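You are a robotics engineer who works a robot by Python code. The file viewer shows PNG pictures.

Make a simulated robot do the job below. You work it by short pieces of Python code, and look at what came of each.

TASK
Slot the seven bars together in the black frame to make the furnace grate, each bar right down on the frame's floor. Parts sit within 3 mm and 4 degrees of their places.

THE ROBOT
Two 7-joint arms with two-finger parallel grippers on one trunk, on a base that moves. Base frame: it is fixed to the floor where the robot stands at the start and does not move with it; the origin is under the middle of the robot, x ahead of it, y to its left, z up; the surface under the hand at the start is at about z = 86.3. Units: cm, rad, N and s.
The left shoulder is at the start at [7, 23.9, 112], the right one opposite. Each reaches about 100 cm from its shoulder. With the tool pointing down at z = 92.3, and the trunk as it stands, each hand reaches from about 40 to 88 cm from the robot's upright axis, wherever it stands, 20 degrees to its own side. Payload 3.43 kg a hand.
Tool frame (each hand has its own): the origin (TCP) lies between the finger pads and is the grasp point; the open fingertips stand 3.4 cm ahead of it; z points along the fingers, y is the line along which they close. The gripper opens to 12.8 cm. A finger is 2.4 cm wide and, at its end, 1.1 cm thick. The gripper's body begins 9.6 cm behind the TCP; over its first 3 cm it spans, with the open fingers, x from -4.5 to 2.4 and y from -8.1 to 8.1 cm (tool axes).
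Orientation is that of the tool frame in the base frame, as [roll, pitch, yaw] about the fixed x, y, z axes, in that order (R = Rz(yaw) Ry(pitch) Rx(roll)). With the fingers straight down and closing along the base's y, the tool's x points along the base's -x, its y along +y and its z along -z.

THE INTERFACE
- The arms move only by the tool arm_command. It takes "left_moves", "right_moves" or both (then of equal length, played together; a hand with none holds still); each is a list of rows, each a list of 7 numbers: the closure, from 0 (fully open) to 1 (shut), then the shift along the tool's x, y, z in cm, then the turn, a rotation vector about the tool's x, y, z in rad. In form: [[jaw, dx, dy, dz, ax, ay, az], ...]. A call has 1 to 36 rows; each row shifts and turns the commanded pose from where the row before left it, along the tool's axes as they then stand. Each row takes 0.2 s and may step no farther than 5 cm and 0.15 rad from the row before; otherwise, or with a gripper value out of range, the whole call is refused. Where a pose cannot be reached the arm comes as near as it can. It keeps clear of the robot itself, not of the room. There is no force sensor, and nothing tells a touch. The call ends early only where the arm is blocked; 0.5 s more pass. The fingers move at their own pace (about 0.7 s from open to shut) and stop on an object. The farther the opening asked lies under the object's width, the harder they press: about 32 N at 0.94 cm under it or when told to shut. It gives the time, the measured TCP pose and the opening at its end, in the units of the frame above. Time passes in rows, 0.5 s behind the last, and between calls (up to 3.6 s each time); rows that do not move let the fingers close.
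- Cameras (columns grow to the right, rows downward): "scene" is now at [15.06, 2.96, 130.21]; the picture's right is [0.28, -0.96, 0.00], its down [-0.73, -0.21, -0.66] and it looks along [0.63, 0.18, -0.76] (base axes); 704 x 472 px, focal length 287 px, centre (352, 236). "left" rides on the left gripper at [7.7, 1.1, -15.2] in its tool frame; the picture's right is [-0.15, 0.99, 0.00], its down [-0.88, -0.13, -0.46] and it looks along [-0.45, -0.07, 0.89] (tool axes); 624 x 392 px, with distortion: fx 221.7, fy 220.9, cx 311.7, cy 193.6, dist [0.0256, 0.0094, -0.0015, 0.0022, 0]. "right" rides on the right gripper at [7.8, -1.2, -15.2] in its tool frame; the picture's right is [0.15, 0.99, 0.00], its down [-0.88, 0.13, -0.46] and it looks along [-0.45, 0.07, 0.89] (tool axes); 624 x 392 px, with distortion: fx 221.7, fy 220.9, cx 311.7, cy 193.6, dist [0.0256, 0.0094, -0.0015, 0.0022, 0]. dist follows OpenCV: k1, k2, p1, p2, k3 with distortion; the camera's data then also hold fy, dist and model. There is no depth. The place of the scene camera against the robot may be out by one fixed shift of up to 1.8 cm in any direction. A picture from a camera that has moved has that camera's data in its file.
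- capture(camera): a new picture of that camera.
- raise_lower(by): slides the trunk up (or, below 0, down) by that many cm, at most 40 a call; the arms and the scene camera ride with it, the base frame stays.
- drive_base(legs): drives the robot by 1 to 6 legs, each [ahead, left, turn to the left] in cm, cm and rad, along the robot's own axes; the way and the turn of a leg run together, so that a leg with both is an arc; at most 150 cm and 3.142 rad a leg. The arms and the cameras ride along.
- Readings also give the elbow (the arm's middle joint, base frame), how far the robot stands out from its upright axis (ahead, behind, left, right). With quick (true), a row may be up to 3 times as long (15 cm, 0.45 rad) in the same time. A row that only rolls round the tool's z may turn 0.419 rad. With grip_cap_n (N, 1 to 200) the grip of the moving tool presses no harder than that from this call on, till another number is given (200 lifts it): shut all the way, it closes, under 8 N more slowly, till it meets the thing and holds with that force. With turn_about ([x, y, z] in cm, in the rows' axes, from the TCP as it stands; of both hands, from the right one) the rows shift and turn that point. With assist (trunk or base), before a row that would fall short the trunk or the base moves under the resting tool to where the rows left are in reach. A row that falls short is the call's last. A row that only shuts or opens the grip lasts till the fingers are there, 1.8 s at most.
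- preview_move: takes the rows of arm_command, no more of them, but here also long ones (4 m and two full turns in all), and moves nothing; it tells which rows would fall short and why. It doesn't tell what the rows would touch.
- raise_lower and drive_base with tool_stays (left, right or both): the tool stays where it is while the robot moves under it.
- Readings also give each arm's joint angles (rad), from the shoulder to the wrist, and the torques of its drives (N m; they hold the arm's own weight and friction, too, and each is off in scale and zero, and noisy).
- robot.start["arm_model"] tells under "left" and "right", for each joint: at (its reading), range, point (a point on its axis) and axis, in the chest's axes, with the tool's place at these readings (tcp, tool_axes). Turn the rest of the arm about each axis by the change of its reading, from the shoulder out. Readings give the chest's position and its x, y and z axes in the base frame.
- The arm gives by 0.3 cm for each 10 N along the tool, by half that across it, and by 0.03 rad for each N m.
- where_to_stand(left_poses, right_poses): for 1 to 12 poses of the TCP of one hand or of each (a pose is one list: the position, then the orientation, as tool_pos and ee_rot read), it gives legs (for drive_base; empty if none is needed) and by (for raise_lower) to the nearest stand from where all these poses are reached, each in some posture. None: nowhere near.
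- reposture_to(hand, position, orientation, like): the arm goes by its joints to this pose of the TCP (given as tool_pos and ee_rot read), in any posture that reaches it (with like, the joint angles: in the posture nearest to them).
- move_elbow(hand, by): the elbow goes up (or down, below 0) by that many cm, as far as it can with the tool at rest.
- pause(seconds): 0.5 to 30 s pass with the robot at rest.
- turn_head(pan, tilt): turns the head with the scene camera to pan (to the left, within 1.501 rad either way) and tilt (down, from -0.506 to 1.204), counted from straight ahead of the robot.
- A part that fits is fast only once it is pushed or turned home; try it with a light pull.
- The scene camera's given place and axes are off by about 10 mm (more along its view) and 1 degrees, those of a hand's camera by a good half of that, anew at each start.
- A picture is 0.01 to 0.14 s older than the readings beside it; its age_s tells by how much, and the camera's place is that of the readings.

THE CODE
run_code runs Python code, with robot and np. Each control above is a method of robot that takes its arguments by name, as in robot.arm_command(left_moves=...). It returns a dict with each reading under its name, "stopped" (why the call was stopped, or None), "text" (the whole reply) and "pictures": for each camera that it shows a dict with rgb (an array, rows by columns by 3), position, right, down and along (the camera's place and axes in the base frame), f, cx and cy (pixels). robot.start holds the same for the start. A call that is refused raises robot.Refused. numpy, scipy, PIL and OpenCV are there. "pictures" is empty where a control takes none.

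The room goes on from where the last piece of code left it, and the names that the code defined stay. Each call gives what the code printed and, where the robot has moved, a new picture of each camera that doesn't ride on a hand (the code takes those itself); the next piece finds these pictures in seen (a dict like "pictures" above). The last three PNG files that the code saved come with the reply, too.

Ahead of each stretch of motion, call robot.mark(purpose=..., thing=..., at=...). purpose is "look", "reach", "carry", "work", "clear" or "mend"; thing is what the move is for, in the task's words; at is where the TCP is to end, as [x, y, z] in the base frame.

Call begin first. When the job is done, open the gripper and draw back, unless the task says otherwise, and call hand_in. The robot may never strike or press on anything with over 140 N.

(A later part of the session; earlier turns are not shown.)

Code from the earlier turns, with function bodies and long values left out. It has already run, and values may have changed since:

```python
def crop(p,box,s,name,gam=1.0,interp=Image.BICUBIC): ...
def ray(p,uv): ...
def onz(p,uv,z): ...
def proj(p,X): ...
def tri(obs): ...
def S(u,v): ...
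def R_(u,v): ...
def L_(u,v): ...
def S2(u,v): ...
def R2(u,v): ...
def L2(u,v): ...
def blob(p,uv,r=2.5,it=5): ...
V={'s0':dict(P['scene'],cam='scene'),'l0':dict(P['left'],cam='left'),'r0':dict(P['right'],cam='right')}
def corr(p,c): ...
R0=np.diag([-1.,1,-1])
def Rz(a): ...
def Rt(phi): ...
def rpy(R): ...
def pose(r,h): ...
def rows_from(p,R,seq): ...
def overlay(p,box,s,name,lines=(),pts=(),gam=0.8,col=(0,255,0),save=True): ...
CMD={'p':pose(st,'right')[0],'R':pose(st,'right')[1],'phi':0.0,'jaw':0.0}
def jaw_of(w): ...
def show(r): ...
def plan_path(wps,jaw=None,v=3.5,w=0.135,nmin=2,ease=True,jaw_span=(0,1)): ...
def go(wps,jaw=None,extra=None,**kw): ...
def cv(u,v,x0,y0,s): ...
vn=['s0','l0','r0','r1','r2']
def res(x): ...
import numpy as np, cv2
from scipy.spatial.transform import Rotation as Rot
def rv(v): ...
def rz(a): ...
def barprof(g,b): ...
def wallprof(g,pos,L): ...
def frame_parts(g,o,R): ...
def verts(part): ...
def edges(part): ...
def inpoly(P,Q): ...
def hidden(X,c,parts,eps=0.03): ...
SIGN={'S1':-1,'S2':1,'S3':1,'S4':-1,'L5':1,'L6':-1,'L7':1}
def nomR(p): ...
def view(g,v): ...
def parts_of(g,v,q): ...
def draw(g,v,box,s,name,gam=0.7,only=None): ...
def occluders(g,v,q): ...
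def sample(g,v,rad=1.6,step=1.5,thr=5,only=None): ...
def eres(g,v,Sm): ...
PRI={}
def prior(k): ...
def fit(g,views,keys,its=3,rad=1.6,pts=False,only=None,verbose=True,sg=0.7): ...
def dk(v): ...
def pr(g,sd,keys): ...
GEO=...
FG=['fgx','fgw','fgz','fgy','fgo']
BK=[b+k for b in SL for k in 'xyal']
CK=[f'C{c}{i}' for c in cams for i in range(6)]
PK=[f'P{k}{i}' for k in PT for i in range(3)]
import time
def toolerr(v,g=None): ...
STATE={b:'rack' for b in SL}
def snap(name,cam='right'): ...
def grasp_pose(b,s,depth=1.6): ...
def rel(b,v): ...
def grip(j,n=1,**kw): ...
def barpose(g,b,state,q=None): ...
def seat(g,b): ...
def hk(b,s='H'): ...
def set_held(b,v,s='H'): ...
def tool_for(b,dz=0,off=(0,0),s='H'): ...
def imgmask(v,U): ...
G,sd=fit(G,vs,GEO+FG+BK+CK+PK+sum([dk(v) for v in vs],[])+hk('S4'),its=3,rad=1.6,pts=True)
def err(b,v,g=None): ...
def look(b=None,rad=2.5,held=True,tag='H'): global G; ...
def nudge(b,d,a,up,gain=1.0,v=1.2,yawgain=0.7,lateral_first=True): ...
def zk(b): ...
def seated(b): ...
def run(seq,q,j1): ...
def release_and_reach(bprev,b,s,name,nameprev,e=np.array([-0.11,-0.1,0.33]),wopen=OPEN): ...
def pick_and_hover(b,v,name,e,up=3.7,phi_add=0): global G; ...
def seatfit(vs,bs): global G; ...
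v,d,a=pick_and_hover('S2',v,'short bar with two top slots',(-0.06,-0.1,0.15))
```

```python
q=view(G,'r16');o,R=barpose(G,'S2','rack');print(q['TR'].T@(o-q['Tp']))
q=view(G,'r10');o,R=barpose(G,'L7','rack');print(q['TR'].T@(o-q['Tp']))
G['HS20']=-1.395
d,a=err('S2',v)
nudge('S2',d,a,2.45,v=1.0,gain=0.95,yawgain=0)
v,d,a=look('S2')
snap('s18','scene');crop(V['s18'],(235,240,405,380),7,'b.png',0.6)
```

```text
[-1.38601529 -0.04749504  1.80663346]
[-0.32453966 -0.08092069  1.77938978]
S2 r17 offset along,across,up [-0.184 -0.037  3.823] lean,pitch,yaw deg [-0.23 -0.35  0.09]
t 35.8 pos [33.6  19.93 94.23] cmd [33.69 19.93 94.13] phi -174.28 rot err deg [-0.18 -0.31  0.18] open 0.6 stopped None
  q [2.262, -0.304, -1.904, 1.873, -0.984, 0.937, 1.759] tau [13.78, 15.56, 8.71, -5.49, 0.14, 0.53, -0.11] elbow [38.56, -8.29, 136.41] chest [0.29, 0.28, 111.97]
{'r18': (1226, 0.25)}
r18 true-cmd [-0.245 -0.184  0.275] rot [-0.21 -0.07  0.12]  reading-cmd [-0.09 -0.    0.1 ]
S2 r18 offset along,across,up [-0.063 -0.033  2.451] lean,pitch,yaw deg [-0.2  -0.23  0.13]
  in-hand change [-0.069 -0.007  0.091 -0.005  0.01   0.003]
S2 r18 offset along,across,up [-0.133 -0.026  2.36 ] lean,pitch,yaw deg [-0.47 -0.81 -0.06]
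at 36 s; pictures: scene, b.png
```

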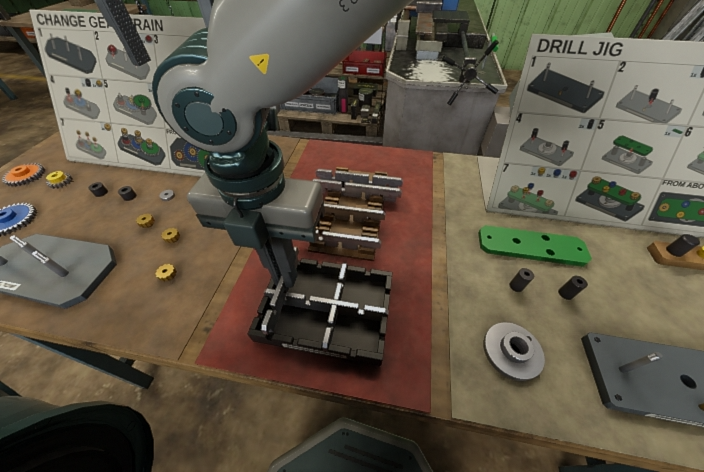

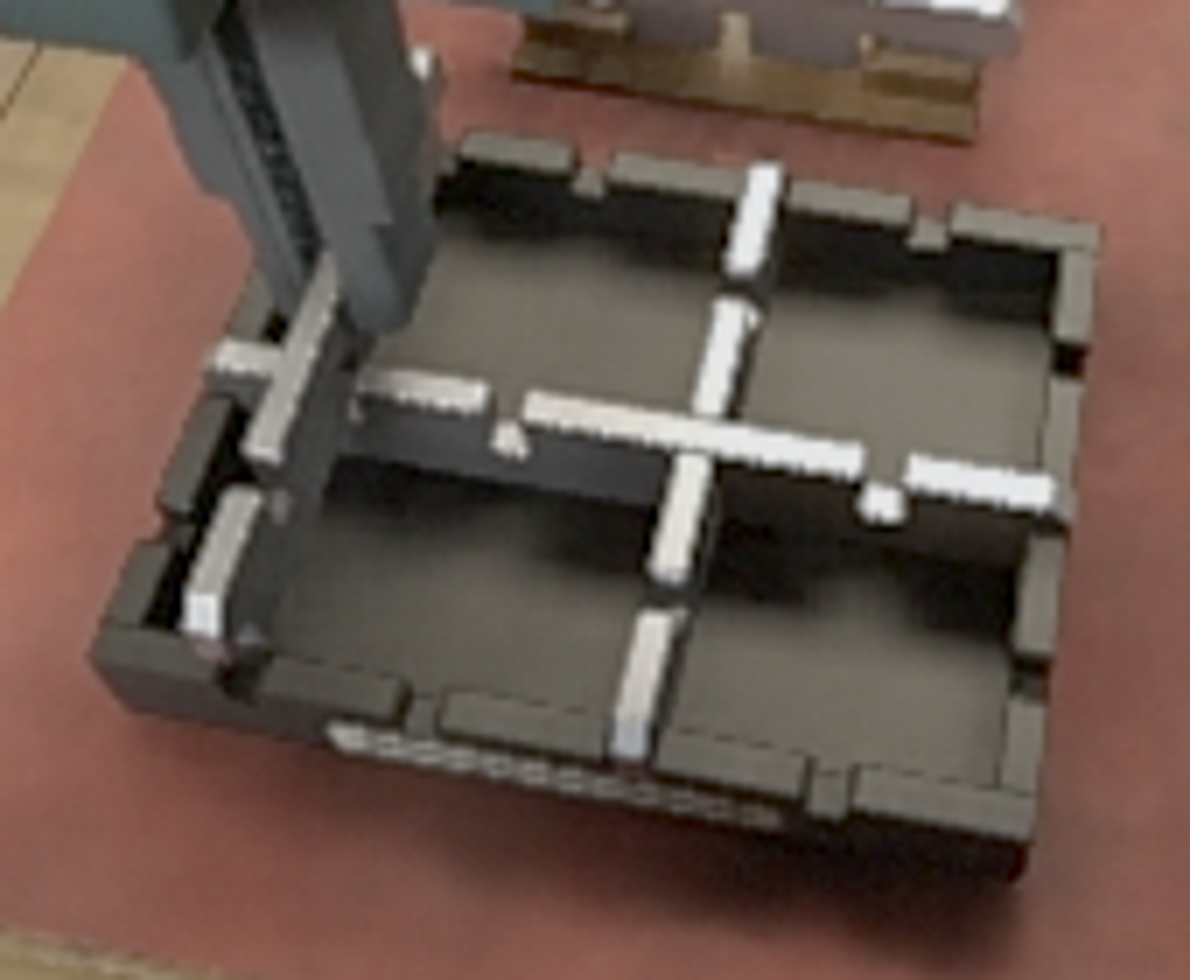

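```python
d2=d.copy();d2[0]-=0.03
nudge('S2',d2,a,0.85,v=0.9,gain=1.0,yawgain=0.0)
v,d,a=look('S2')
draw(G,v,(240,60,480,260),6,'a.png',0.6)
```

```text
t 36.9 pos [33.68 20.03 92.6 ] cmd [33.77 19.98 92.53] phi -174.28 rot err deg [-0.18 -0.31  0.18] open 0.6 stopped None
  q [2.244, -0.323, -1.932, 1.874, -1.007, 0.908, 1.773] tau [14.2, 14.44, 8.35, -4.91, -0.18, 0.31, -0.06] elbow [38.62, -7.46, 136.09] chest [0.3, 0.28, 111.97]
{'r19': (1318, 0.28)}
r19 true-cmd [-0.241 -0.133  0.189] rot [-0.2  -0.1   0.15]  reading-cmd [-0.09  0.05  0.07]
S2 r19 offset along,across,up [0.032 0.056 0.763] lean,pitch,yaw deg [-0.2  -0.26  0.15]
  in-hand change [-0.069 -0.003  0.094 -0.005  0.012  0.003]
S2 r19 offset along,across,up [-0.036  0.058  0.669] lean,pitch,yaw deg [-0.48 -0.94 -0.02]
at 37 s; pictures: scene, a.png
```

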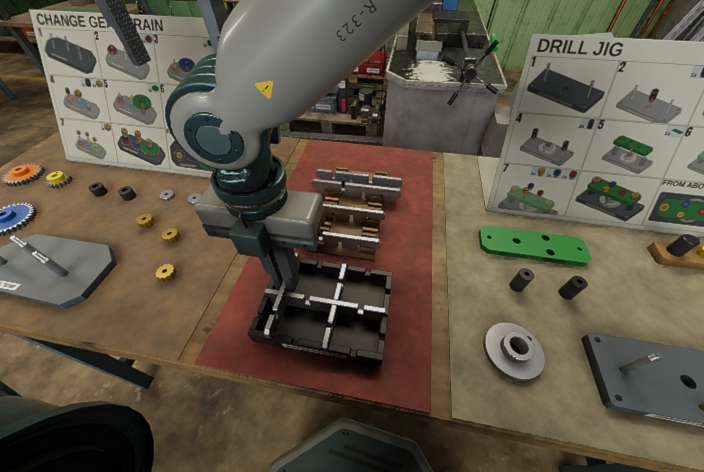

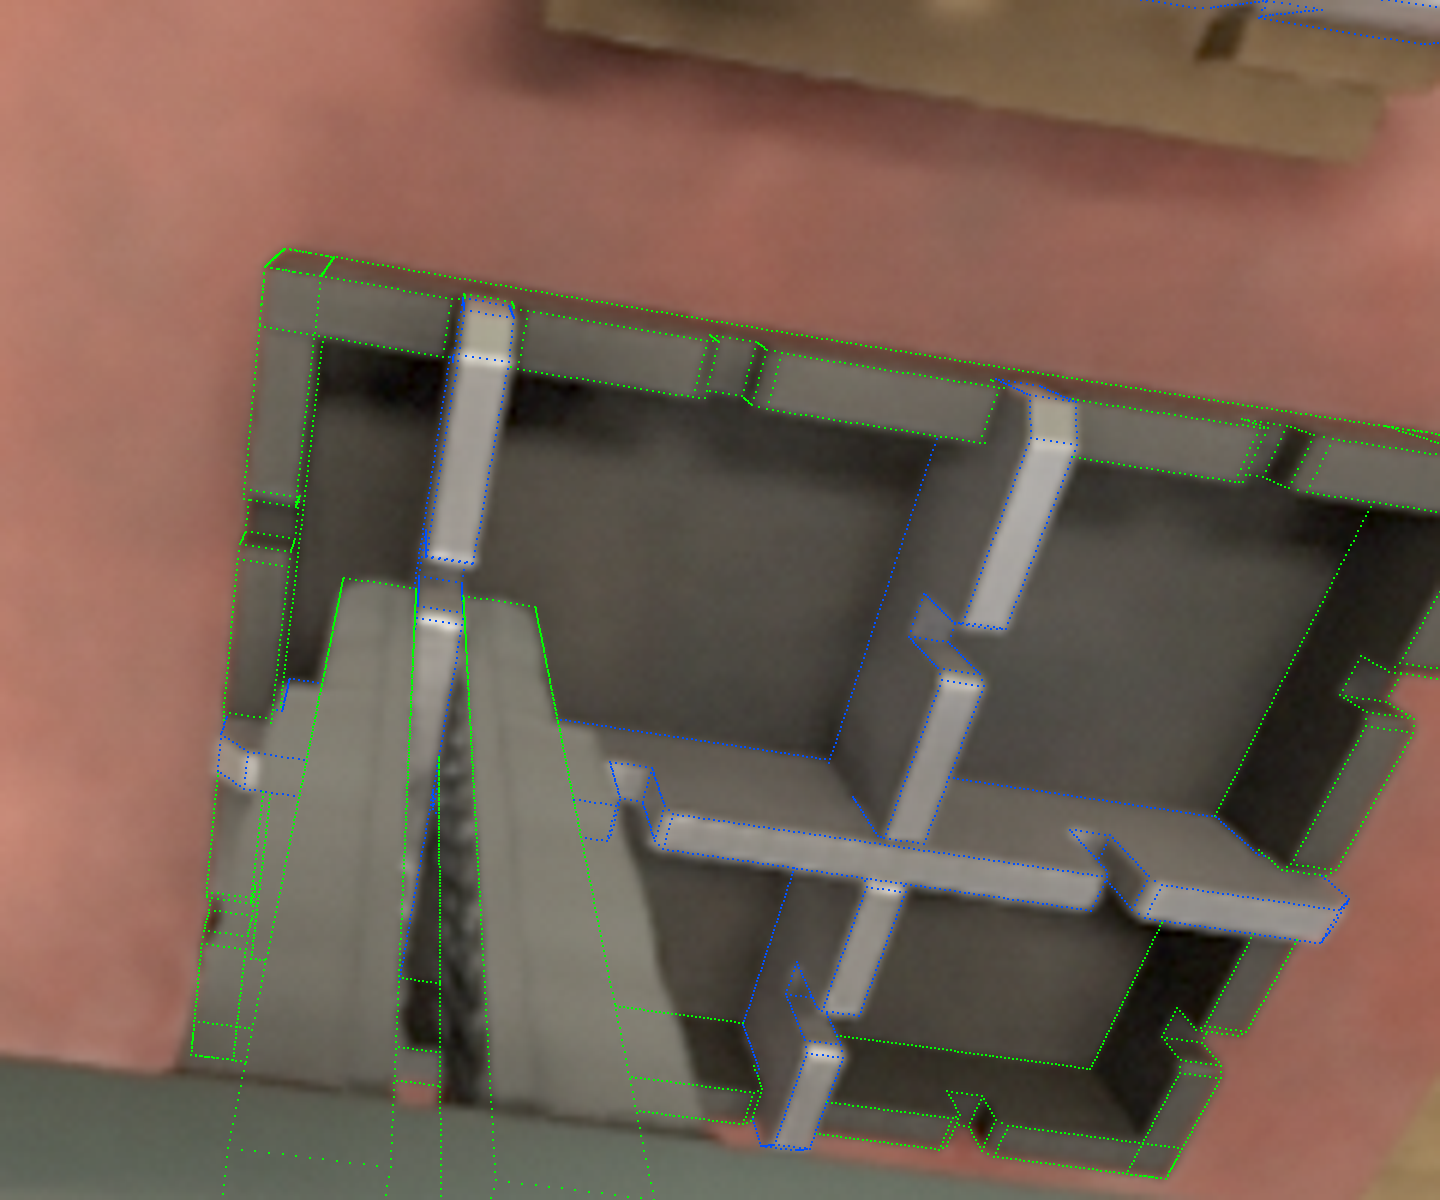

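```python
d2=d.copy();d2[0]-=0.03
nudge('S2',d2,a,-0.2,v=0.7,gain=0.6,yawgain=0.0)
v,d,a=look('S2')
snap('s20','scene');crop(V['s20'],(235,240,405,380),7,'b.png',0.6)
```

```text
t 37.8 pos [33.66 19.9  91.8 ] cmd [33.76 19.95 91.57] phi -174.28 rot err deg [-0.1   0.05  0.13] open 0.6 stopped None
  q [2.232, -0.33, -1.946, 1.876, -1.018, 0.894, 1.778] tau [13.94, 13.1, 6.8, -3.71, 0.0, 0.6, 0.01] elbow [38.88, -7.18, 135.42] chest [0.29, 0.28, 111.98]
{'r20': (1379, 0.3)}
r20 true-cmd [-0.207 -0.162  0.354] rot [-0.16  0.18  0.07]  reading-cmd [-0.1  -0.05  0.23]
S2 r20 offset along,across,up [ 0.049 -0.003 -0.028] lean,pitch,yaw deg [-0.13  0.01  0.07]
  in-hand change [-0.056 -0.005  0.039 -0.004  0.002  0.004]
S2 r20 offset along,across,up [-0.007  0.002 -0.067] lean,pitch,yaw deg [-0.39 -0.1  -0.13]
at 38 s; pictures: scene, b.png
```

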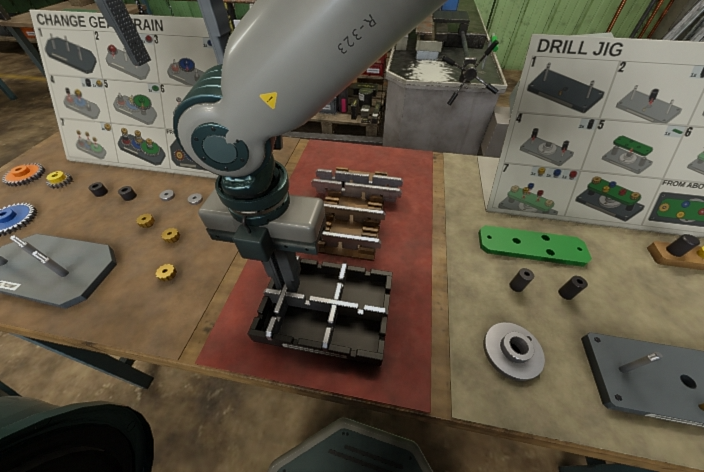

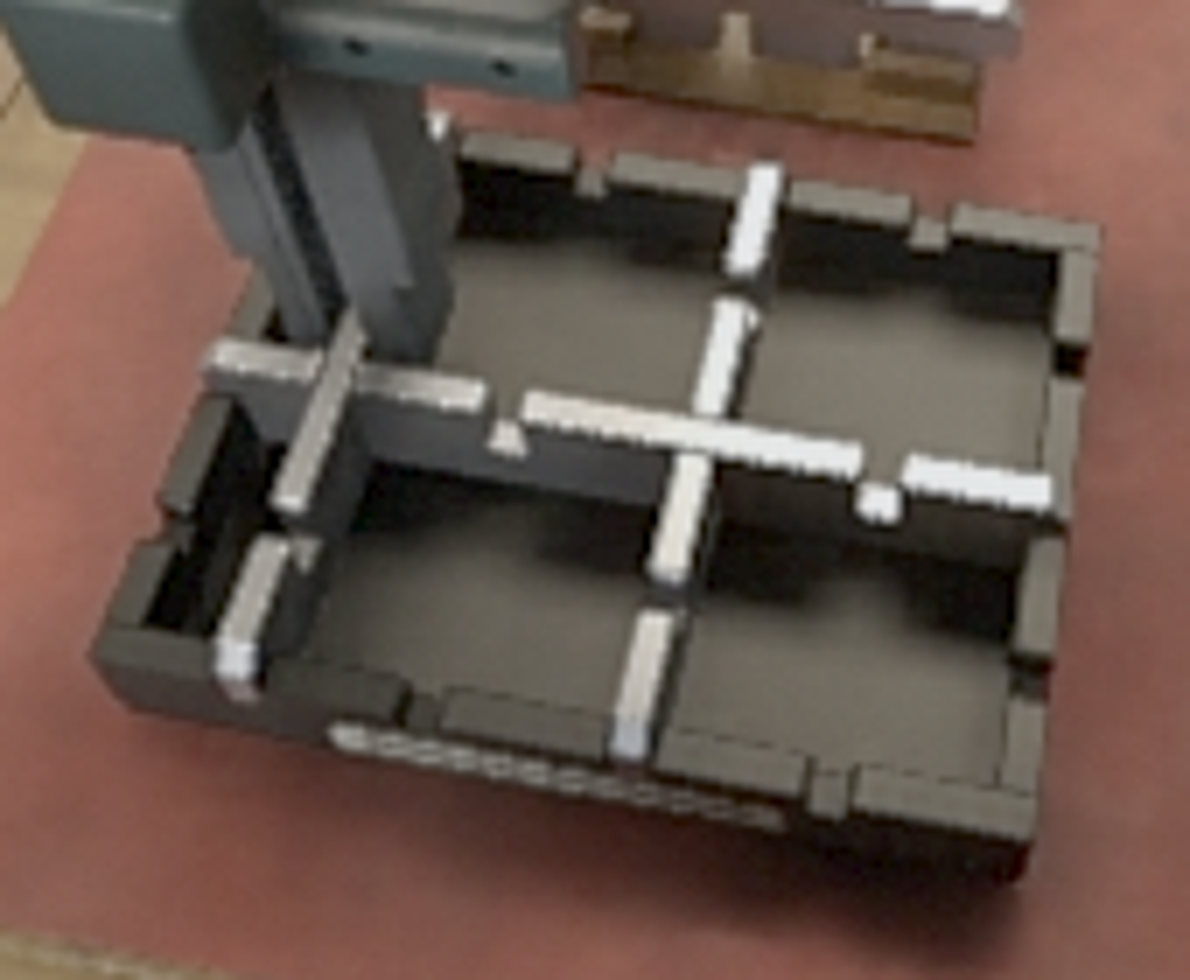

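```python
HS=dict(SIGN);HS['L6']=1
def Rb_(b): return np.diag([1.,-1,-1]) if HS[b]>0 else np.diag([-1.,1,-1])
def barpose(g,b,state,q=None):
    if state=='rack':
        R=rz(g[b+'a']+SIGN[b]*np.pi/2)@rv([g[b+'l']*SIGN[b],0,0])
        return np.array([g[b+'x'],g[b+'y'],g['bz']]),R
    if state[0]=='H':
        h=np.array([g[f'{state}{b}{i}'] for i in range(6)])
        return q['Tp']+q['TR']@h[:3],q['TR']@rv(h[3:])@Rb_(b)
    if state[0]=='Z':
        h=np.array([g.get(f'{state}{b}{i}',0.) for i in range(6)])
        o,R=seat(g,b)
        return o+R@h[:3],R@rv(h[3:])
def tool_for(b,dz=0,off=(0,0),s='H'):
    o,R=seat(G,b);o=o+R@[off[0],off[1],dz]
    h=np.array([G[k] for k in hk(b,s)])
    TR=R@(rv(h[3:])@Rb_(b)).T
    M=TR@R0.T;phi=np.degrees(np.arctan2(M[1,0],M[0,0]))
    phi=phi-360 if (phi>120) else phi
    return o-Rt(phi)@h[:3],phi
def grasp_pose(b,s,depth=1.6):
    o,R=barpose(G,b,'rack');phi=np.degrees(G[b+'a'])-90-(180 if HS[b]!=SIGN[b] else 0)
    p=o+R[:,0]*s+[0,0,G['fgz']-depth]-Rt(phi)@[G['fgx'],-0.065,0]
    return p,phi
p,phi=grasp_pose('L6',0.5);print(p,phi)
c=CMD['p']
seq=[(.8,c+[0,0,4],Rt(-174)),(.8,(c+p)/2+[0,0,5],Rt(-219)),(.8,p+[0,0,4],Rt(phi)),(.8,p,Rt(phi)),(.8,p+[0,0,5],Rt(phi)),(.8,np.array([49,15,97.5]),Rt(-174)),(.8,np.array([35.9,14.4,96]),Rt(-84)),(.8,np.array([35.9,14.4,91.5]),Rt(-84))]
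print(robot.preview_move(right_moves=rows_from(CMD['p'],CMD['R'],seq))['text'])
```

```text
[61.54705948 16.04260026 91.91349105] -264.28394283459056
every row is in reach
at 38 s; pictures: scene
```

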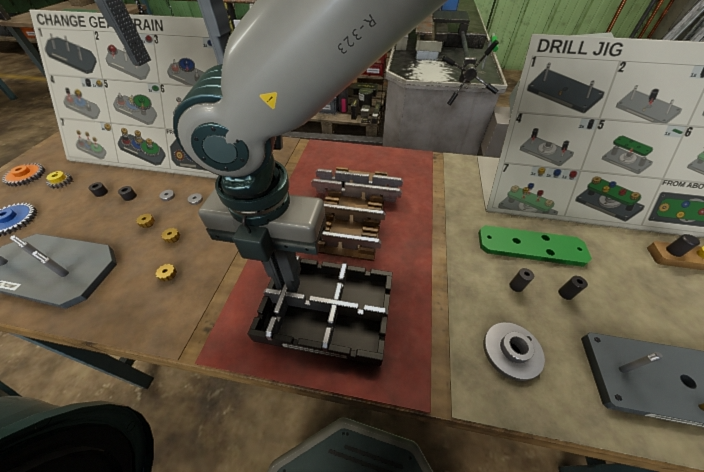

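```python
r=release_and_reach('S2','L6',0.5,'long bar with two top slots','short bar with two top slots',e=np.array([-0.1,-0.16,0.32]),wopen=1.6)
v=look();rel('L6',v)
draw(G,v,(160,0,624,260),3.4,'a.png')
```

```text
t 38.5 pos [33.49 19.8  91.66] cmd [33.76 19.95 91.57] phi -174.28 rot err deg [-0.07 -0.24  0.07] open 1.55 stopped None
  q [2.234, -0.333, -1.948, 1.88, -1.023, 0.887, 1.787] tau [14.09, 14.26, 8.12, -4.95, -0.12, 0.46, -0.1] elbow [38.94, -6.87, 135.43] chest [0.28, 0.27, 111.97]
17 every row is in reach
t 42.4 pos [61.56 15.99 91.79] cmd [61.65 16.2  91.59] phi -264.21 rot err deg [ 0.24 -0.12  0.16] open 2.3 stopped None
  q [2.0, -0.225, -2.176, 1.187, -0.864, 1.152, 2.592] tau [19.97, 8.04, 6.68, -6.1, -0.21, 0.26, 0.03] elbow [45.0, -11.77, 126.91] chest [0.45, 0.23, 111.76]
{'r21': (1424, 0.29)}
r21 true-cmd [-0.133 -0.085  0.292] rot [ 0.23 -0.09  0.13]  reading-cmd [-0.09 -0.21  0.2 ]
fingertip centre in bar frame (s,w,z) [ 0.409 -0.014 -1.628] tool x, z in bar frame [ 1.      0.0036 -0.0039] [-0.0039  0.0137 -0.9999]
at 42 s; pictures: scene, a.png
```

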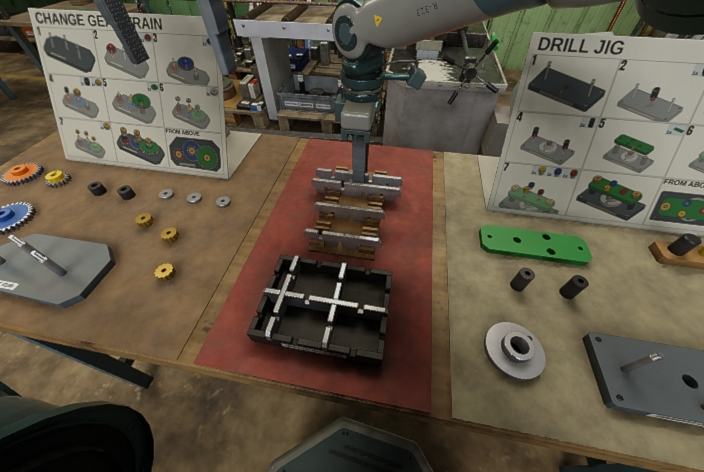

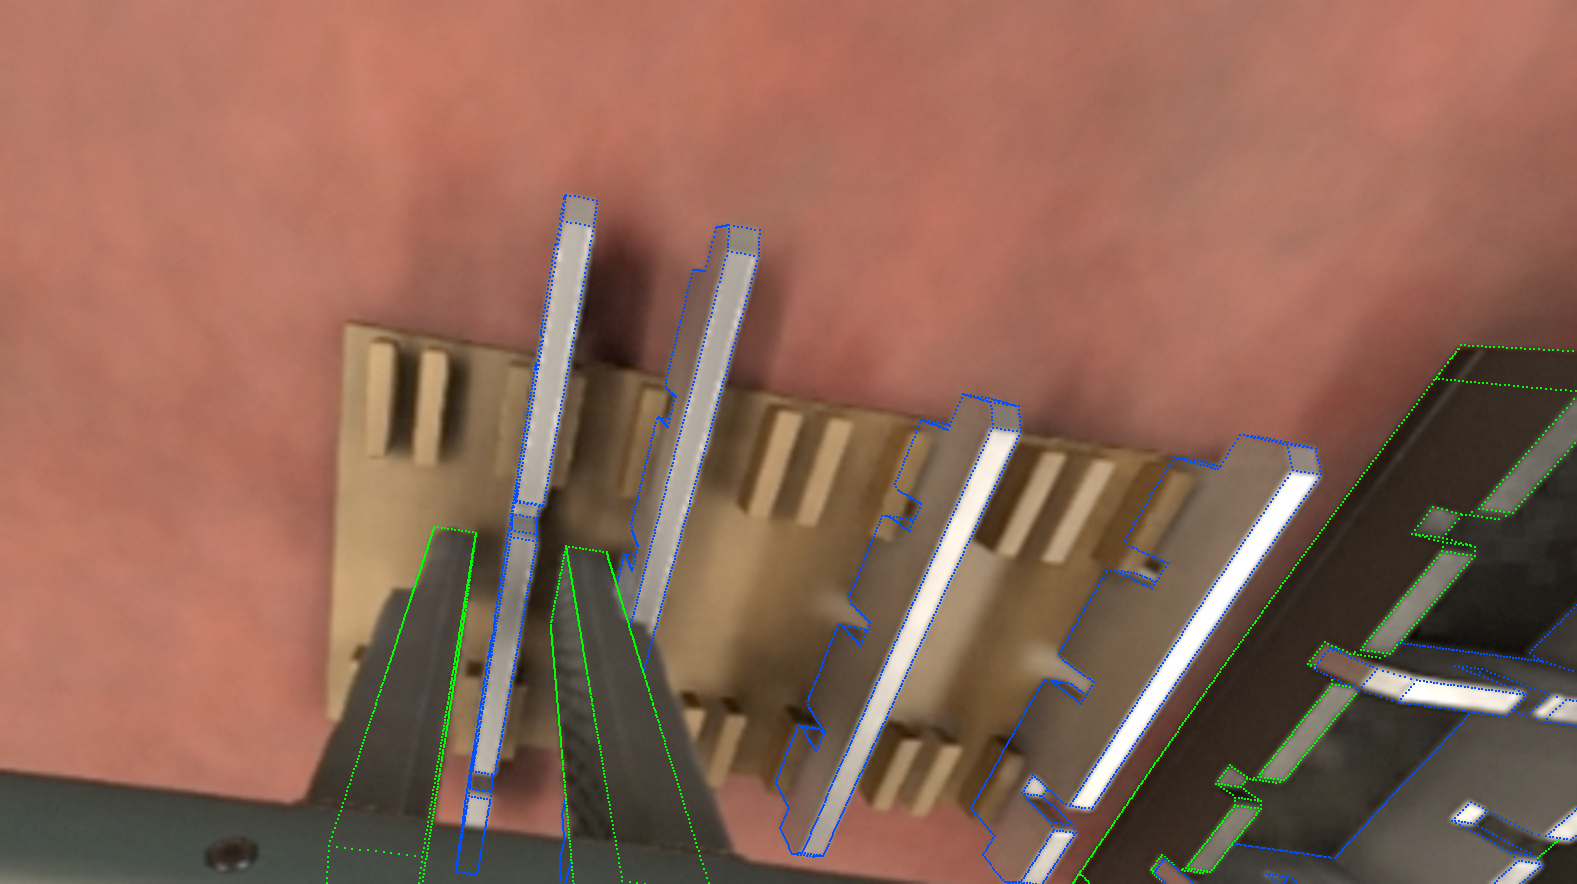

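```python
vs=vn+['r3','r5','r9','r11','r15','r17','r21']
t0=time.time()
Gold=dict(G)
G,sd=fit(G,vs,GEO+FG+BK+CK+PK+sum([dk(v) for v in vs],[])+zk('S4')+zk('L7')+zk('S2'),its=2,rad=1.4,pts=True,only=None)
print(time.time()-t0)
for ks in (GEO,FG,BK,CK[-6:],zk('S4'),zk('L7'),zk('S2')): pr(G,sd,ks)
for v_ in vs[2:]: toolerr(v_)
rel('L6','r21')
```

```text
{'s0': (1050, 0.31), 'l0': (811, 0.19), 'r0': (1189, 0.2), 'r1': (1411, 0.24), 'r2': (2022, 0.21), 'r3': (2437, 0.21), 'r5': (995, 0.22), 'r9': (1869, 0.21), 'r11': (1916, 0.2), 'r15': (2502, 0.22), 'r17': (1327, 0.23), 'r21': (1530, 0.19)}
22.645395517349243
fx=32.672±0.034, fy=13.588±0.030, fz=89.052±0.050, fa=0.1008±0.0011, Lh=9.308±0.013, Wh=6.791±0.010, tw=0.7714±0.0029, c1=6.197±0.010, c2=2.599±0.007, c3=-1.611±0.012, c4=-5.411±0.010, rF=3.208±0.008, rM=-0.407±0.009, rN=-3.797±0.008, nw=0.692±0.008, nc=0.186±0.007, ncz=0.124±0.011, nd=0.812±0.007, fh=2.758±0.007, fd=2.203±0.011, t=0.6439±0.0019, H=3.150±0.012, LS=6.797±0.011, LL=9.292±0.014, ear=0.834±0.009, eh=1.752±0.011, ch=0.4815±0.0047, sw=0.708±0.007, sc=0.090±0.008, scz=0.170±0.022, sd=1.631±0.007, bz=90.041±0.049
fgx=0.110±0.016, fgw=2.336±0.015, fgz=3.406±0.028, fgy=-0.047±0.009, fgo=0.0549±0.0047
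S1x=44.634±0.025, S1y=14.796±0.026, S1a=0.1006±0.0011, S1l=-0.0011±0.0038, S2x=48.021±0.025, S2y=15.143±0.026, S2a=0.1003±0.0012, S2l=0.0014±0.0047, S3x=51.414±0.025, S3y=15.490±0.026, S3a=0.1014±0.0012, S3l=0.005±0.007, S4x=54.793±0.026, S4y=15.857±0.028, S4a=0.1011±0.0015, S4l=-0.005±0.009, L5x=58.193±0.028, L5y=16.183±0.028, L5a=0.1009±0.0011, L5l=-0.0006±0.0032, L6x=61.580±0.031, L6y=16.522±0.029, L6a=0.1006±0.0011, L6l=0.0023±0.0032, L7x=64.966±0.034, L7y=16.872±0.031, L7a=0.1002±0.0012, L7l=0.0042±0.0038
Cright0=0.071±0.012, Cright1=0.504±0.022, Cright2=-0.449±0.039, Cright3=-0.0054±0.0007, Cright4=0.0020±0.0007, Cright5=-0.0091±0.0009
ZS40=-0.016±0.013, ZS41=-0.015±0.014, ZS42=0.019±0.013, ZS43=-0.0033±0.0042, ZS44=0.0016±0.0020, ZS45=-0.0006±0.0012
ZL70=-0.041±0.009, ZL71=-0.020±0.015, ZL72=0.016±0.015, ZL73=0.0082±0.0047, ZL74=-0.0029±0.0030, ZL75=-0.0054±0.0023
ZS20=-0.011±0.088, ZS21=-0.020±0.064, ZS22=0.011±0.088, ZS23=0.003±0.028, ZS24=-0.004±0.018, ZS25=0.002±0.005
r0 true-cmd [-0.014  0.119  0.17 ] rot [-0.05  0.05 -0.04]  reading-cmd [0. 0. 0.]
r1 true-cmd [-0.077 -0.059  0.422] rot [-0.09  0.03  0.09]  reading-cmd [-0.03  0.    0.33]
r2 true-cmd [-0.101 -0.15   0.251] rot [ 0.1  -0.06 -0.1 ]  reading-cmd [ 0.04 -0.13  0.18]
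r3 true-cmd [-0.116 -0.03   0.308] rot [ 0.05  0.   -0.07]  reading-cmd [-0.06  0.01  0.22]
r5 true-cmd [-0.145  0.005  0.217] rot [-0.07 -0.26 -0.02]  reading-cmd [0.   0.12 0.09]
r9 true-cmd [-0.04  -0.182  0.328] rot [ 0.02  0.09 -0.31]  reading-cmd [-0.03 -0.2   0.31]
r11 true-cmd [-0.101 -0.067  0.153] rot [ 0.04 -0.09 -0.08]  reading-cmd [-0.06  0.07  0.02]
r15 true-cmd [-0.132 -0.091  0.29 ] rot [-0.16 -0.01 -0.07]  reading-cmd [-0.08  0.06  0.19]
r17 true-cmd [-0.26  -0.113  0.303] rot [-0.12 -0.18  0.11]  reading-cmd [-0.13 -0.19  0.11]
r21 true-cmd [-0.114 -0.027  0.296] rot [ 0.21 -0.16  0.17]  reading-cmd [-0.09 -0.21  0.2 ]
fingertip centre in bar frame (s,w,z) [ 0.438 -0.021 -1.557] tool x, z in bar frame [ 1.      0.0033 -0.0034] [-0.0034  0.0054 -1.    ]
at 42 s; pictures: none, as the robot has not moved
```

```python
def pick_and_hover(b,v,name,e,up=3.7,phi_add=0):
    global G
    def inhand(v):
        q=view(G,v);o,R=barpose(G,b,'rack')
        return q['TR'].T@(o-q['Tp']),Rot.from_matrix(q['TR'].T@R@Rb_(b).T).as_rotvec()[1]
    h,pit=inhand(v)
    for i,x in enumerate([h[0],-0.066,h[2],0.0,pit,0.0005]): G[f'H{b}{i}']=x
    r=grip(1.0);STATE[b]='H'
    assert 0.3<r['right_opening']<0.8
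    v1=look();h1,pit1=inhand(v1);print('pre',h.round(3),'post',h1.round(3))
    h=(h+h1)/2
    for i,x in enumerate([h[0],-0.066,h[2],0.0,(pit+pit1)/2,0.0005]): G[f'H{b}{i}']=x;PRI[f'H{b}{i}']=(x,[0.02,0.02,0.03,0.004,0.003,0.003][i])
    G,sd=fit(G,[v1],hk(b),its=3,rad=1.6,only=[b],verbose=False)
    print('held',np.array([G[k] for k in hk(b)]).round(3))
    p,phi=tool_for(b,up);p=p-np.array(e);phi+=phi_add;print('hover',p,phi)
    robot.mark(purpose='carry',thing=name,at=list(map(float,p-[0,0,up])))
    c=CMD['p'].copy();f0=CMD['phi'];df=phi-f0;u=(p-c)*[1,1,0];u/=np.linalg.norm(u)
    w=[(c[0],c[1],c[2]+2.0,f0),(c[0],c[1],c[2]+4.0,f0),(*(c+u*2.2+[0,0,5.7]),f0+np.sign(df)*min(8,abs(df)/4)),(*(p-u*2.0+[0,0,1.7]),phi-np.sign(df)*min(5,abs(df)/4)),(*(p+[0,0,.5]),phi),(*p,phi)]
    seq,q,j1=plan_path(w,v=2.8)
    pv=robot.preview_move(right_moves=rows_from(CMD['p'],CMD['R'],seq))['text'];print(len(seq),pv)
    assert 'every row' in pv
    run(seq,q,j1)
    return look(b,rad=3)
v,d,a=pick_and_hover('L6','r21','long bar with two top slots',(-0.1,-0.09,0.17),phi_add=0.1)
seatfit([v],['S4','L7','S2']);d,a=err('L6',v)
draw(G,v,(150,0,480,250),4.8,'a.png',0.6)
```

```text
t 43.2 pos [61.54 16.   91.78] cmd [61.65 16.2  91.59] phi -264.21 rot err deg [ 0.23 -0.01  0.16] open 0.54 stopped None
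  q [1.998, -0.225, -2.176, 1.185, -0.862, 1.155, 2.59] tau [20.28, 6.03, 7.07, -7.13, -0.15, 0.49, -0.01] elbow [45.29, -11.77, 127.24] chest [0.45, 0.23, 111.76]
{'r22': (1303, 0.2)}
r22 true-cmd [-0.125 -0.027  0.273] rot [ 0.2  -0.04  0.14]  reading-cmd [-0.11 -0.2   0.19]
pre [-0.333 -0.077  1.85 ] post [-0.332 -0.091  1.826]
held [-0.357 -0.044  1.836 -0.     0.003  0.002]
hover [35.97105343 14.36040808 95.4173944 ] -83.9853548423663
28 every row is in reach
t 49.2 pos [35.81 14.21 95.52] cmd [35.97 14.36 95.42] phi -83.99 rot err deg [-0.12  0.08 -0.16] open 0.55 stopped None
  q [1.929, -0.089, -1.658, 1.981, -1.288, 1.328, 0.346] tau [16.38, 4.52, 12.15, -3.74, -0.08, 0.36, 0.07] elbow [46.89, -17.31, 126.67] chest [0.43, 0.2, 111.89]
{'r23': (1644, 0.25)}
r23 true-cmd [-0.175 -0.162  0.104] rot [-0.13 -0.03 -0.14]  reading-cmd [-0.16 -0.15  0.1 ]
L6 r23 offset along,across,up [-0.069  0.082  3.635] lean,pitch,yaw deg [-0.02 -0.04 -0.04]
  in-hand change [ 0.025 -0.02  -0.052  0.001 -0.025  0.   ]
L6 r23 offset along,across,up [-0.043  0.101  3.687] lean,pitch,yaw deg [ 0.03  1.4  -0.07]
{'r23': (818, 0.24)}
S4 along,across,up [-0.008  0.008  0.071] lean,pitch,yaw [-0.36  0.17 -0.16] sd [0.059 0.066 0.151 0.01  0.017 0.007]
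L7 along,across,up [ 0.003 -0.     0.114] lean,pitch,yaw [ 0.8  -0.57 -0.28] sd [0.03  0.022 0.136 0.022 0.025 0.004]
S2 along,across,up [ 0.014 -0.013  0.103] lean,pitch,yaw [-0.44 -0.13  0.14] sd [0.046 0.012 0.071 0.022 0.021 0.003]
L6 r23 offset along,across,up [-0.075  0.076  3.624] lean,pitch,yaw deg [ 0.08 -0.07 -0.04]
at 49 s; pictures: scene, a.png
```

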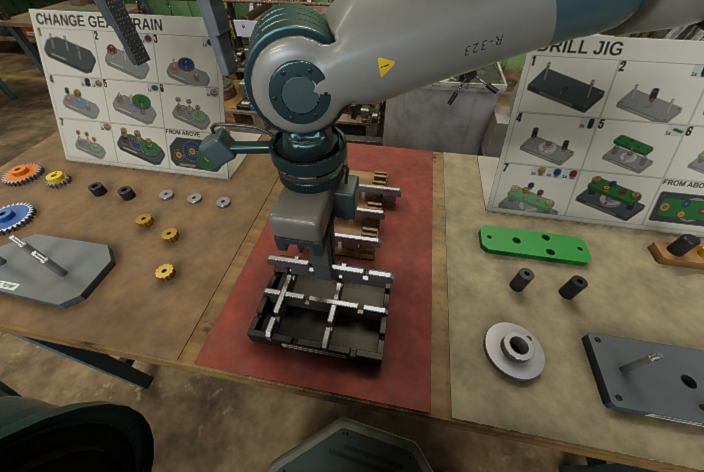

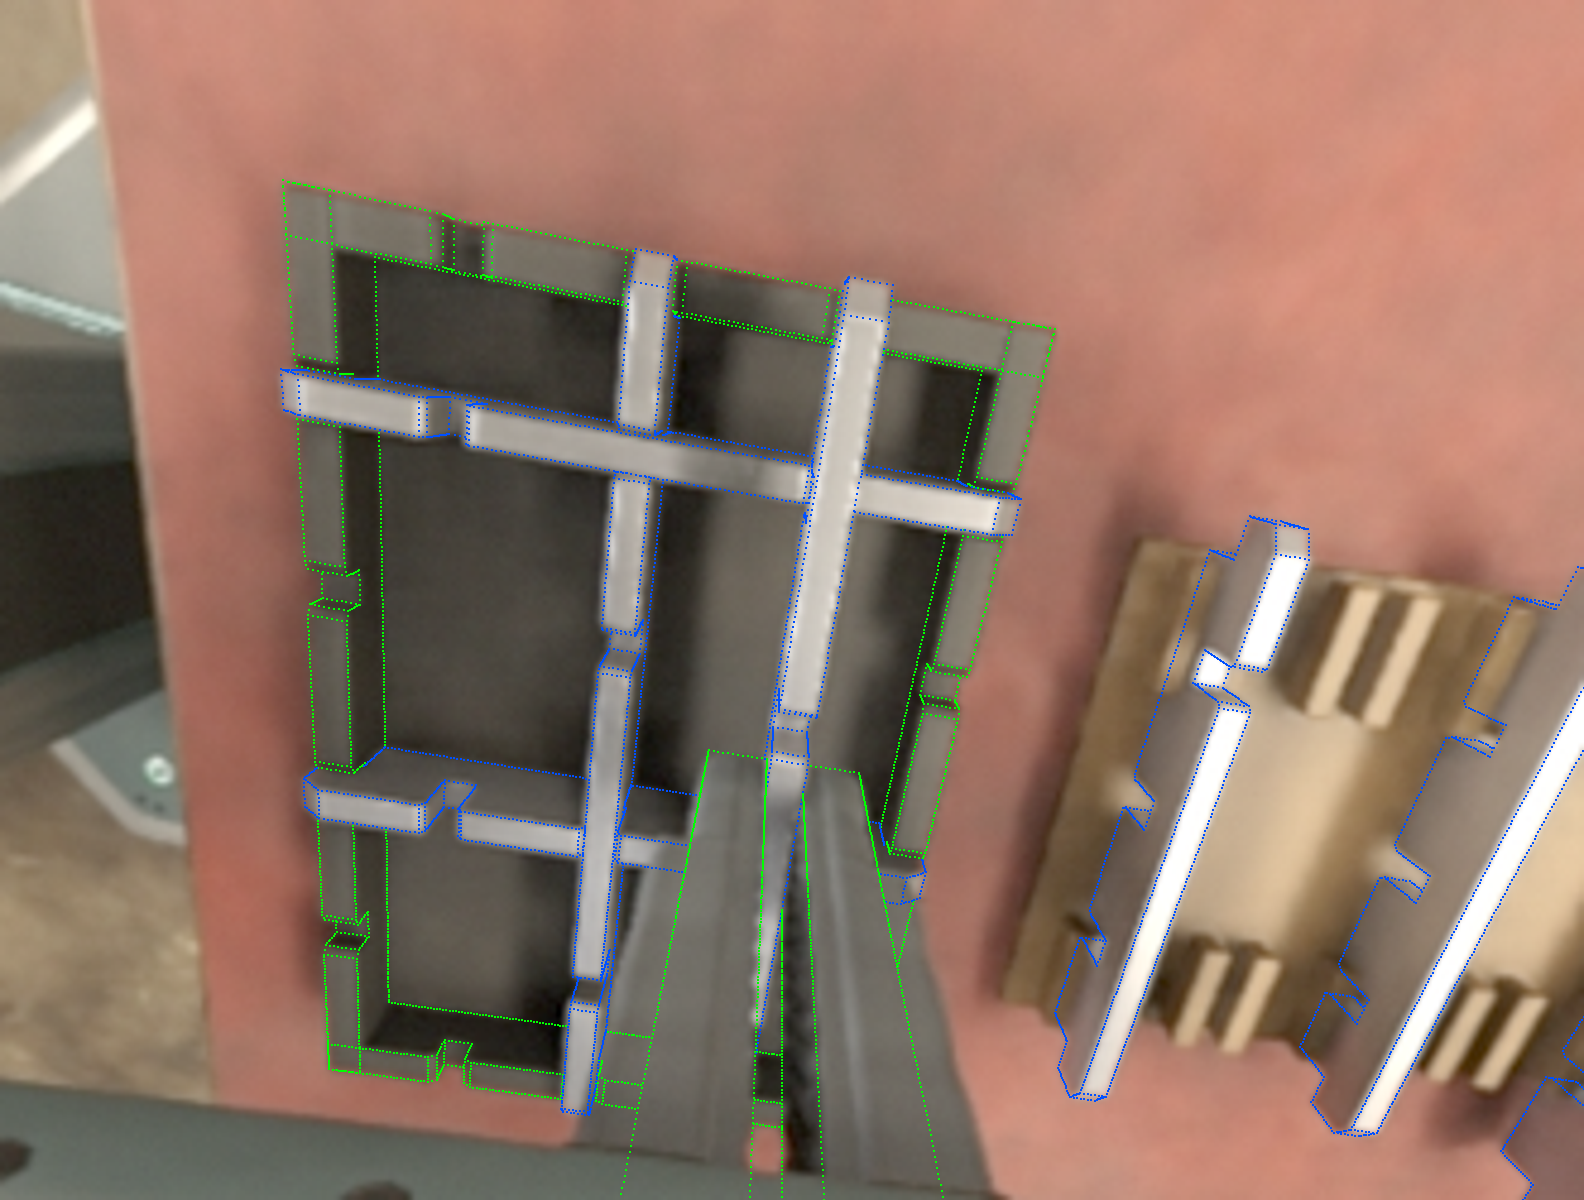

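```python
def side(b,v,box=(245,235,405,375),s=9,name='b.png'):
    global G
    n='s'+v[1:];snap(n,'scene')
    o,R=barpose(G,b,'H',view(G,v));o0,R0_=seat(G,b)
    h=np.r_[(o-o0)@R0_,Rot.from_matrix(R0_.T@R).as_rotvec()]
    for k,x in zip(hk(b,'Zt'),h): G[k]=x
    V[n]['state'][b]='Zt'
    G,sd=fit(G,[n],dk(n),its=3,rad=2.0,only=['wN','wR','wL'])
    draw(G,n,box,s,name,0.6)
side('L6',v)
```

```text
{'s23': (357, 0.38)}
at 49 s; pictures: b.png
```

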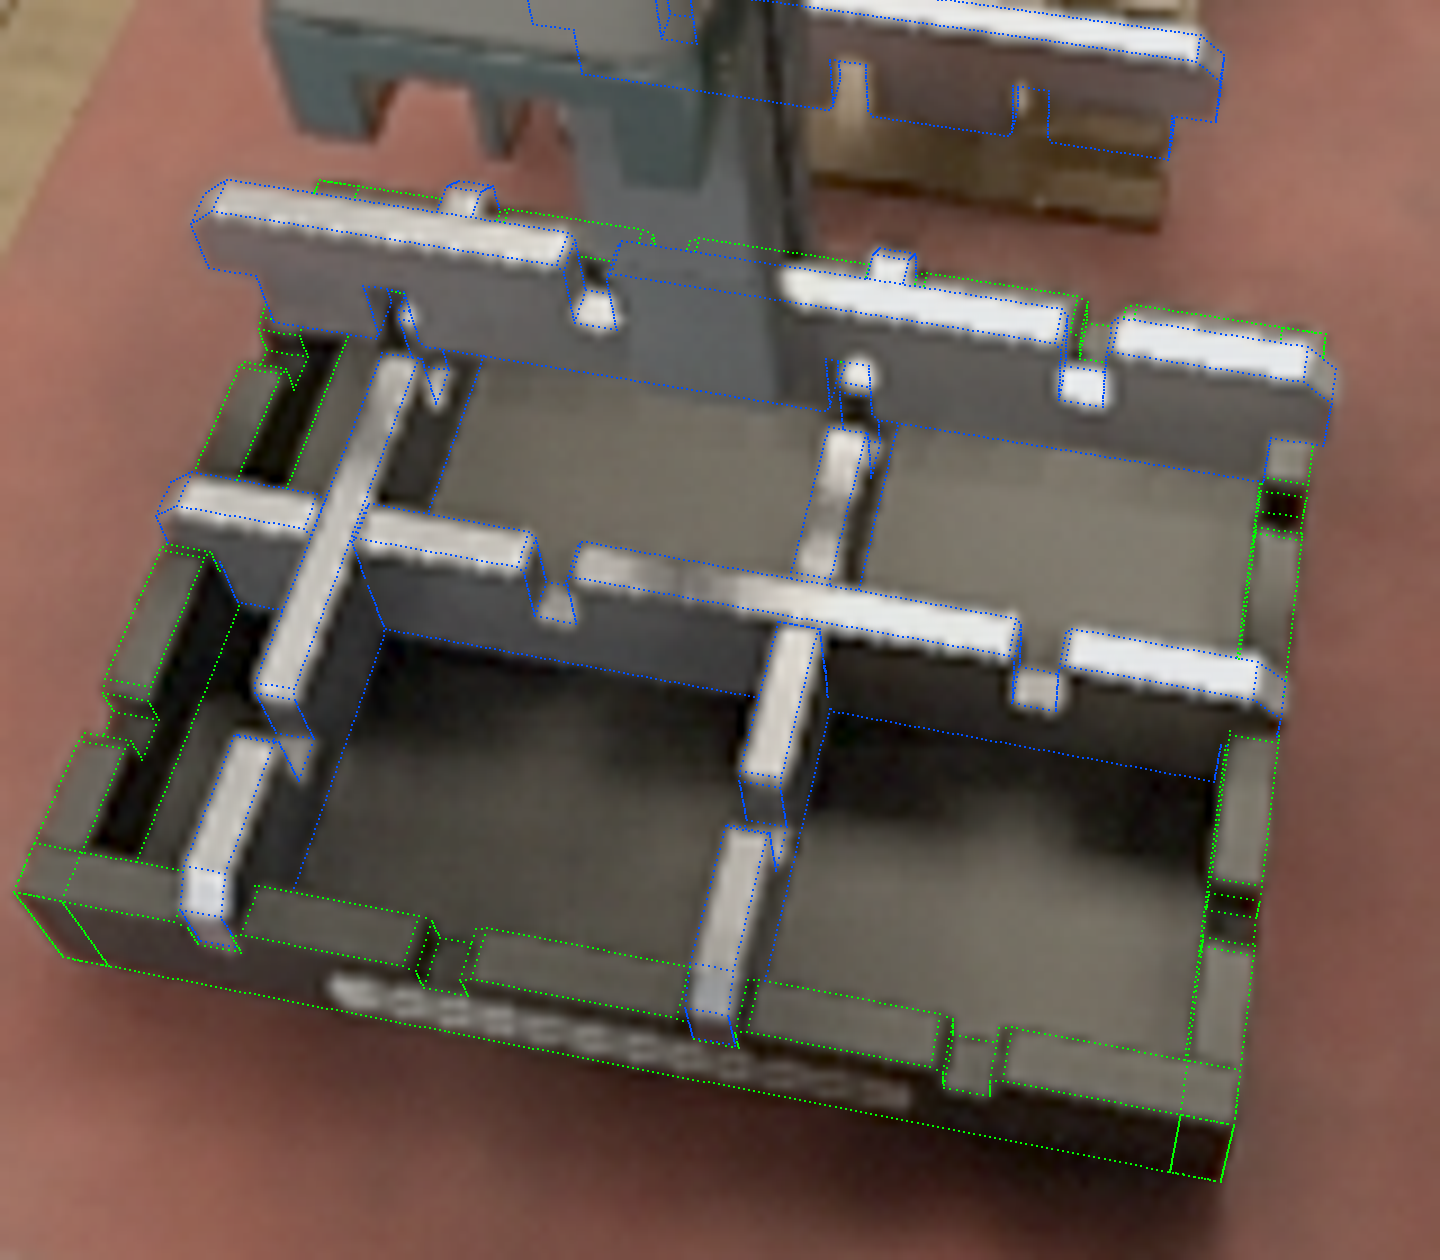

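```python
G['HL60']=-0.34;G['HL61']=-0.058
def insert(b,v,bias=(0,0,0)):
    d,a=err(b,v);d=d+bias
    nudge(b,d,a,2.45,v=1.0,gain=0.95,yawgain=0.6)
    v,d,a=look(b);d=d+bias
    if not(max(abs(d[0]),abs(d[1]))<0.11 and abs(d[2]-2.45)<0.2): return v,d,a,False
    nudge(b,d,a,0.85,v=0.9,gain=0.75,yawgain=0.4)
    v,d,a=look(b);d=d+bias
    if not(max(abs(d[0]),abs(d[1]))<0.1 and abs(d[2]-0.85)<0.15): return v,d,a,False
    nudge(b,d,a,-0.2,v=0.7,gain=0.5,yawgain=0.0)
    v,d,a=look(b)
    return v,d,a,True
v,d,a,ok=insert('L6',v);print(ok)
side('L6',v)
```

```text
L6 r23 offset along,across,up [-0.058  0.09   3.624] lean,pitch,yaw deg [ 0.08 -0.07 -0.04]
t 50.3 pos [35.93 14.38 94.3 ] cmd [36.05 14.42 94.24] phi -83.96 rot err deg [-0.12  0.08 -0.18] open 0.55 stopped None
  q [1.911, -0.094, -1.677, 1.983, -1.311, 1.316, 0.353] tau [16.58, 5.78, 13.06, -2.31, -0.18, 0.35, 0.0] elbow [47.1, -16.72, 126.01] chest [0.42, 0.2, 111.89]
{'r24': (1726, 0.21)}
r24 true-cmd [-0.214 -0.148  0.084] rot [-0.14 -0.03 -0.18]  reading-cmd [-0.12 -0.04  0.06]
L6 r24 offset along,across,up [0.019 0.046 2.441] lean,pitch,yaw deg [-0.02 -0.04 -0.06]
  in-hand change [ 0.008 -0.004 -0.045  0.003 -0.024 -0.   ]
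L6 r24 offset along,across,up [0.027 0.05  2.486] lean,pitch,yaw deg [ 0.13  1.33 -0.05]
t 51.5 pos [35.98 14.35 92.75] cmd [36.09 14.41 92.65] phi -83.94 rot err deg [-0.24  0.07 -0.2 ] open 0.55 stopped None
  q [1.89, -0.099, -1.702, 1.986, -1.34, 1.302, 0.361] tau [16.01, 4.43, 12.7, -3.17, -0.1, 0.38, -0.05] elbow [47.28, -16.41, 124.98] chest [0.42, 0.2, 111.89]
{'r25': (1915, 0.25)}
r25 true-cmd [-0.159 -0.14   0.169] rot [-0.13 -0.01 -0.21]  reading-cmd [-0.11 -0.06  0.1 ]
L6 r25 offset along,across,up [ 0.006 -0.043  0.934] lean,pitch,yaw deg [ 0.   -0.05 -0.07]
  in-hand change [ 0.008 -0.006 -0.035  0.001 -0.022  0.   ]
L6 r25 offset along,across,up [ 0.014 -0.037  0.969] lean,pitch,yaw deg [ 0.06  1.18 -0.07]
t 52.4 pos [35.94 14.34 91.79] cmd [36.07 14.4  91.52] phi -83.94 rot err deg [-0.12  0.08 -0.2 ] open 0.55 stopped None
  q [1.878, -0.103, -1.716, 1.991, -1.358, 1.292, 0.368] tau [16.32, 3.11, 9.63, -2.57, 0.21, 1.01, -0.07] elbow [47.51, -16.6, 124.19] chest [0.41, 0.21, 111.9]
{'r26': (1933, 0.23)}
r26 true-cmd [-0.169 -0.154  0.362] rot [-0.14  0.02 -0.22]  reading-cmd [-0.13 -0.06  0.27]
L6 r26 offset along,across,up [-0.011 -0.01  -0.007] lean,pitch,yaw deg [ 0.03 -0.04 -0.07]
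  in-hand change [ 0.007 -0.005 -0.056  0.001 -0.024  0.   ]
L6 r26 offset along,across,up [-0.004 -0.005  0.049] lean,pitch,yaw deg [ 0.11  1.32 -0.08]
True
{'s26': (367, 0.36)}
at 52 s; pictures: scene, b.png
```

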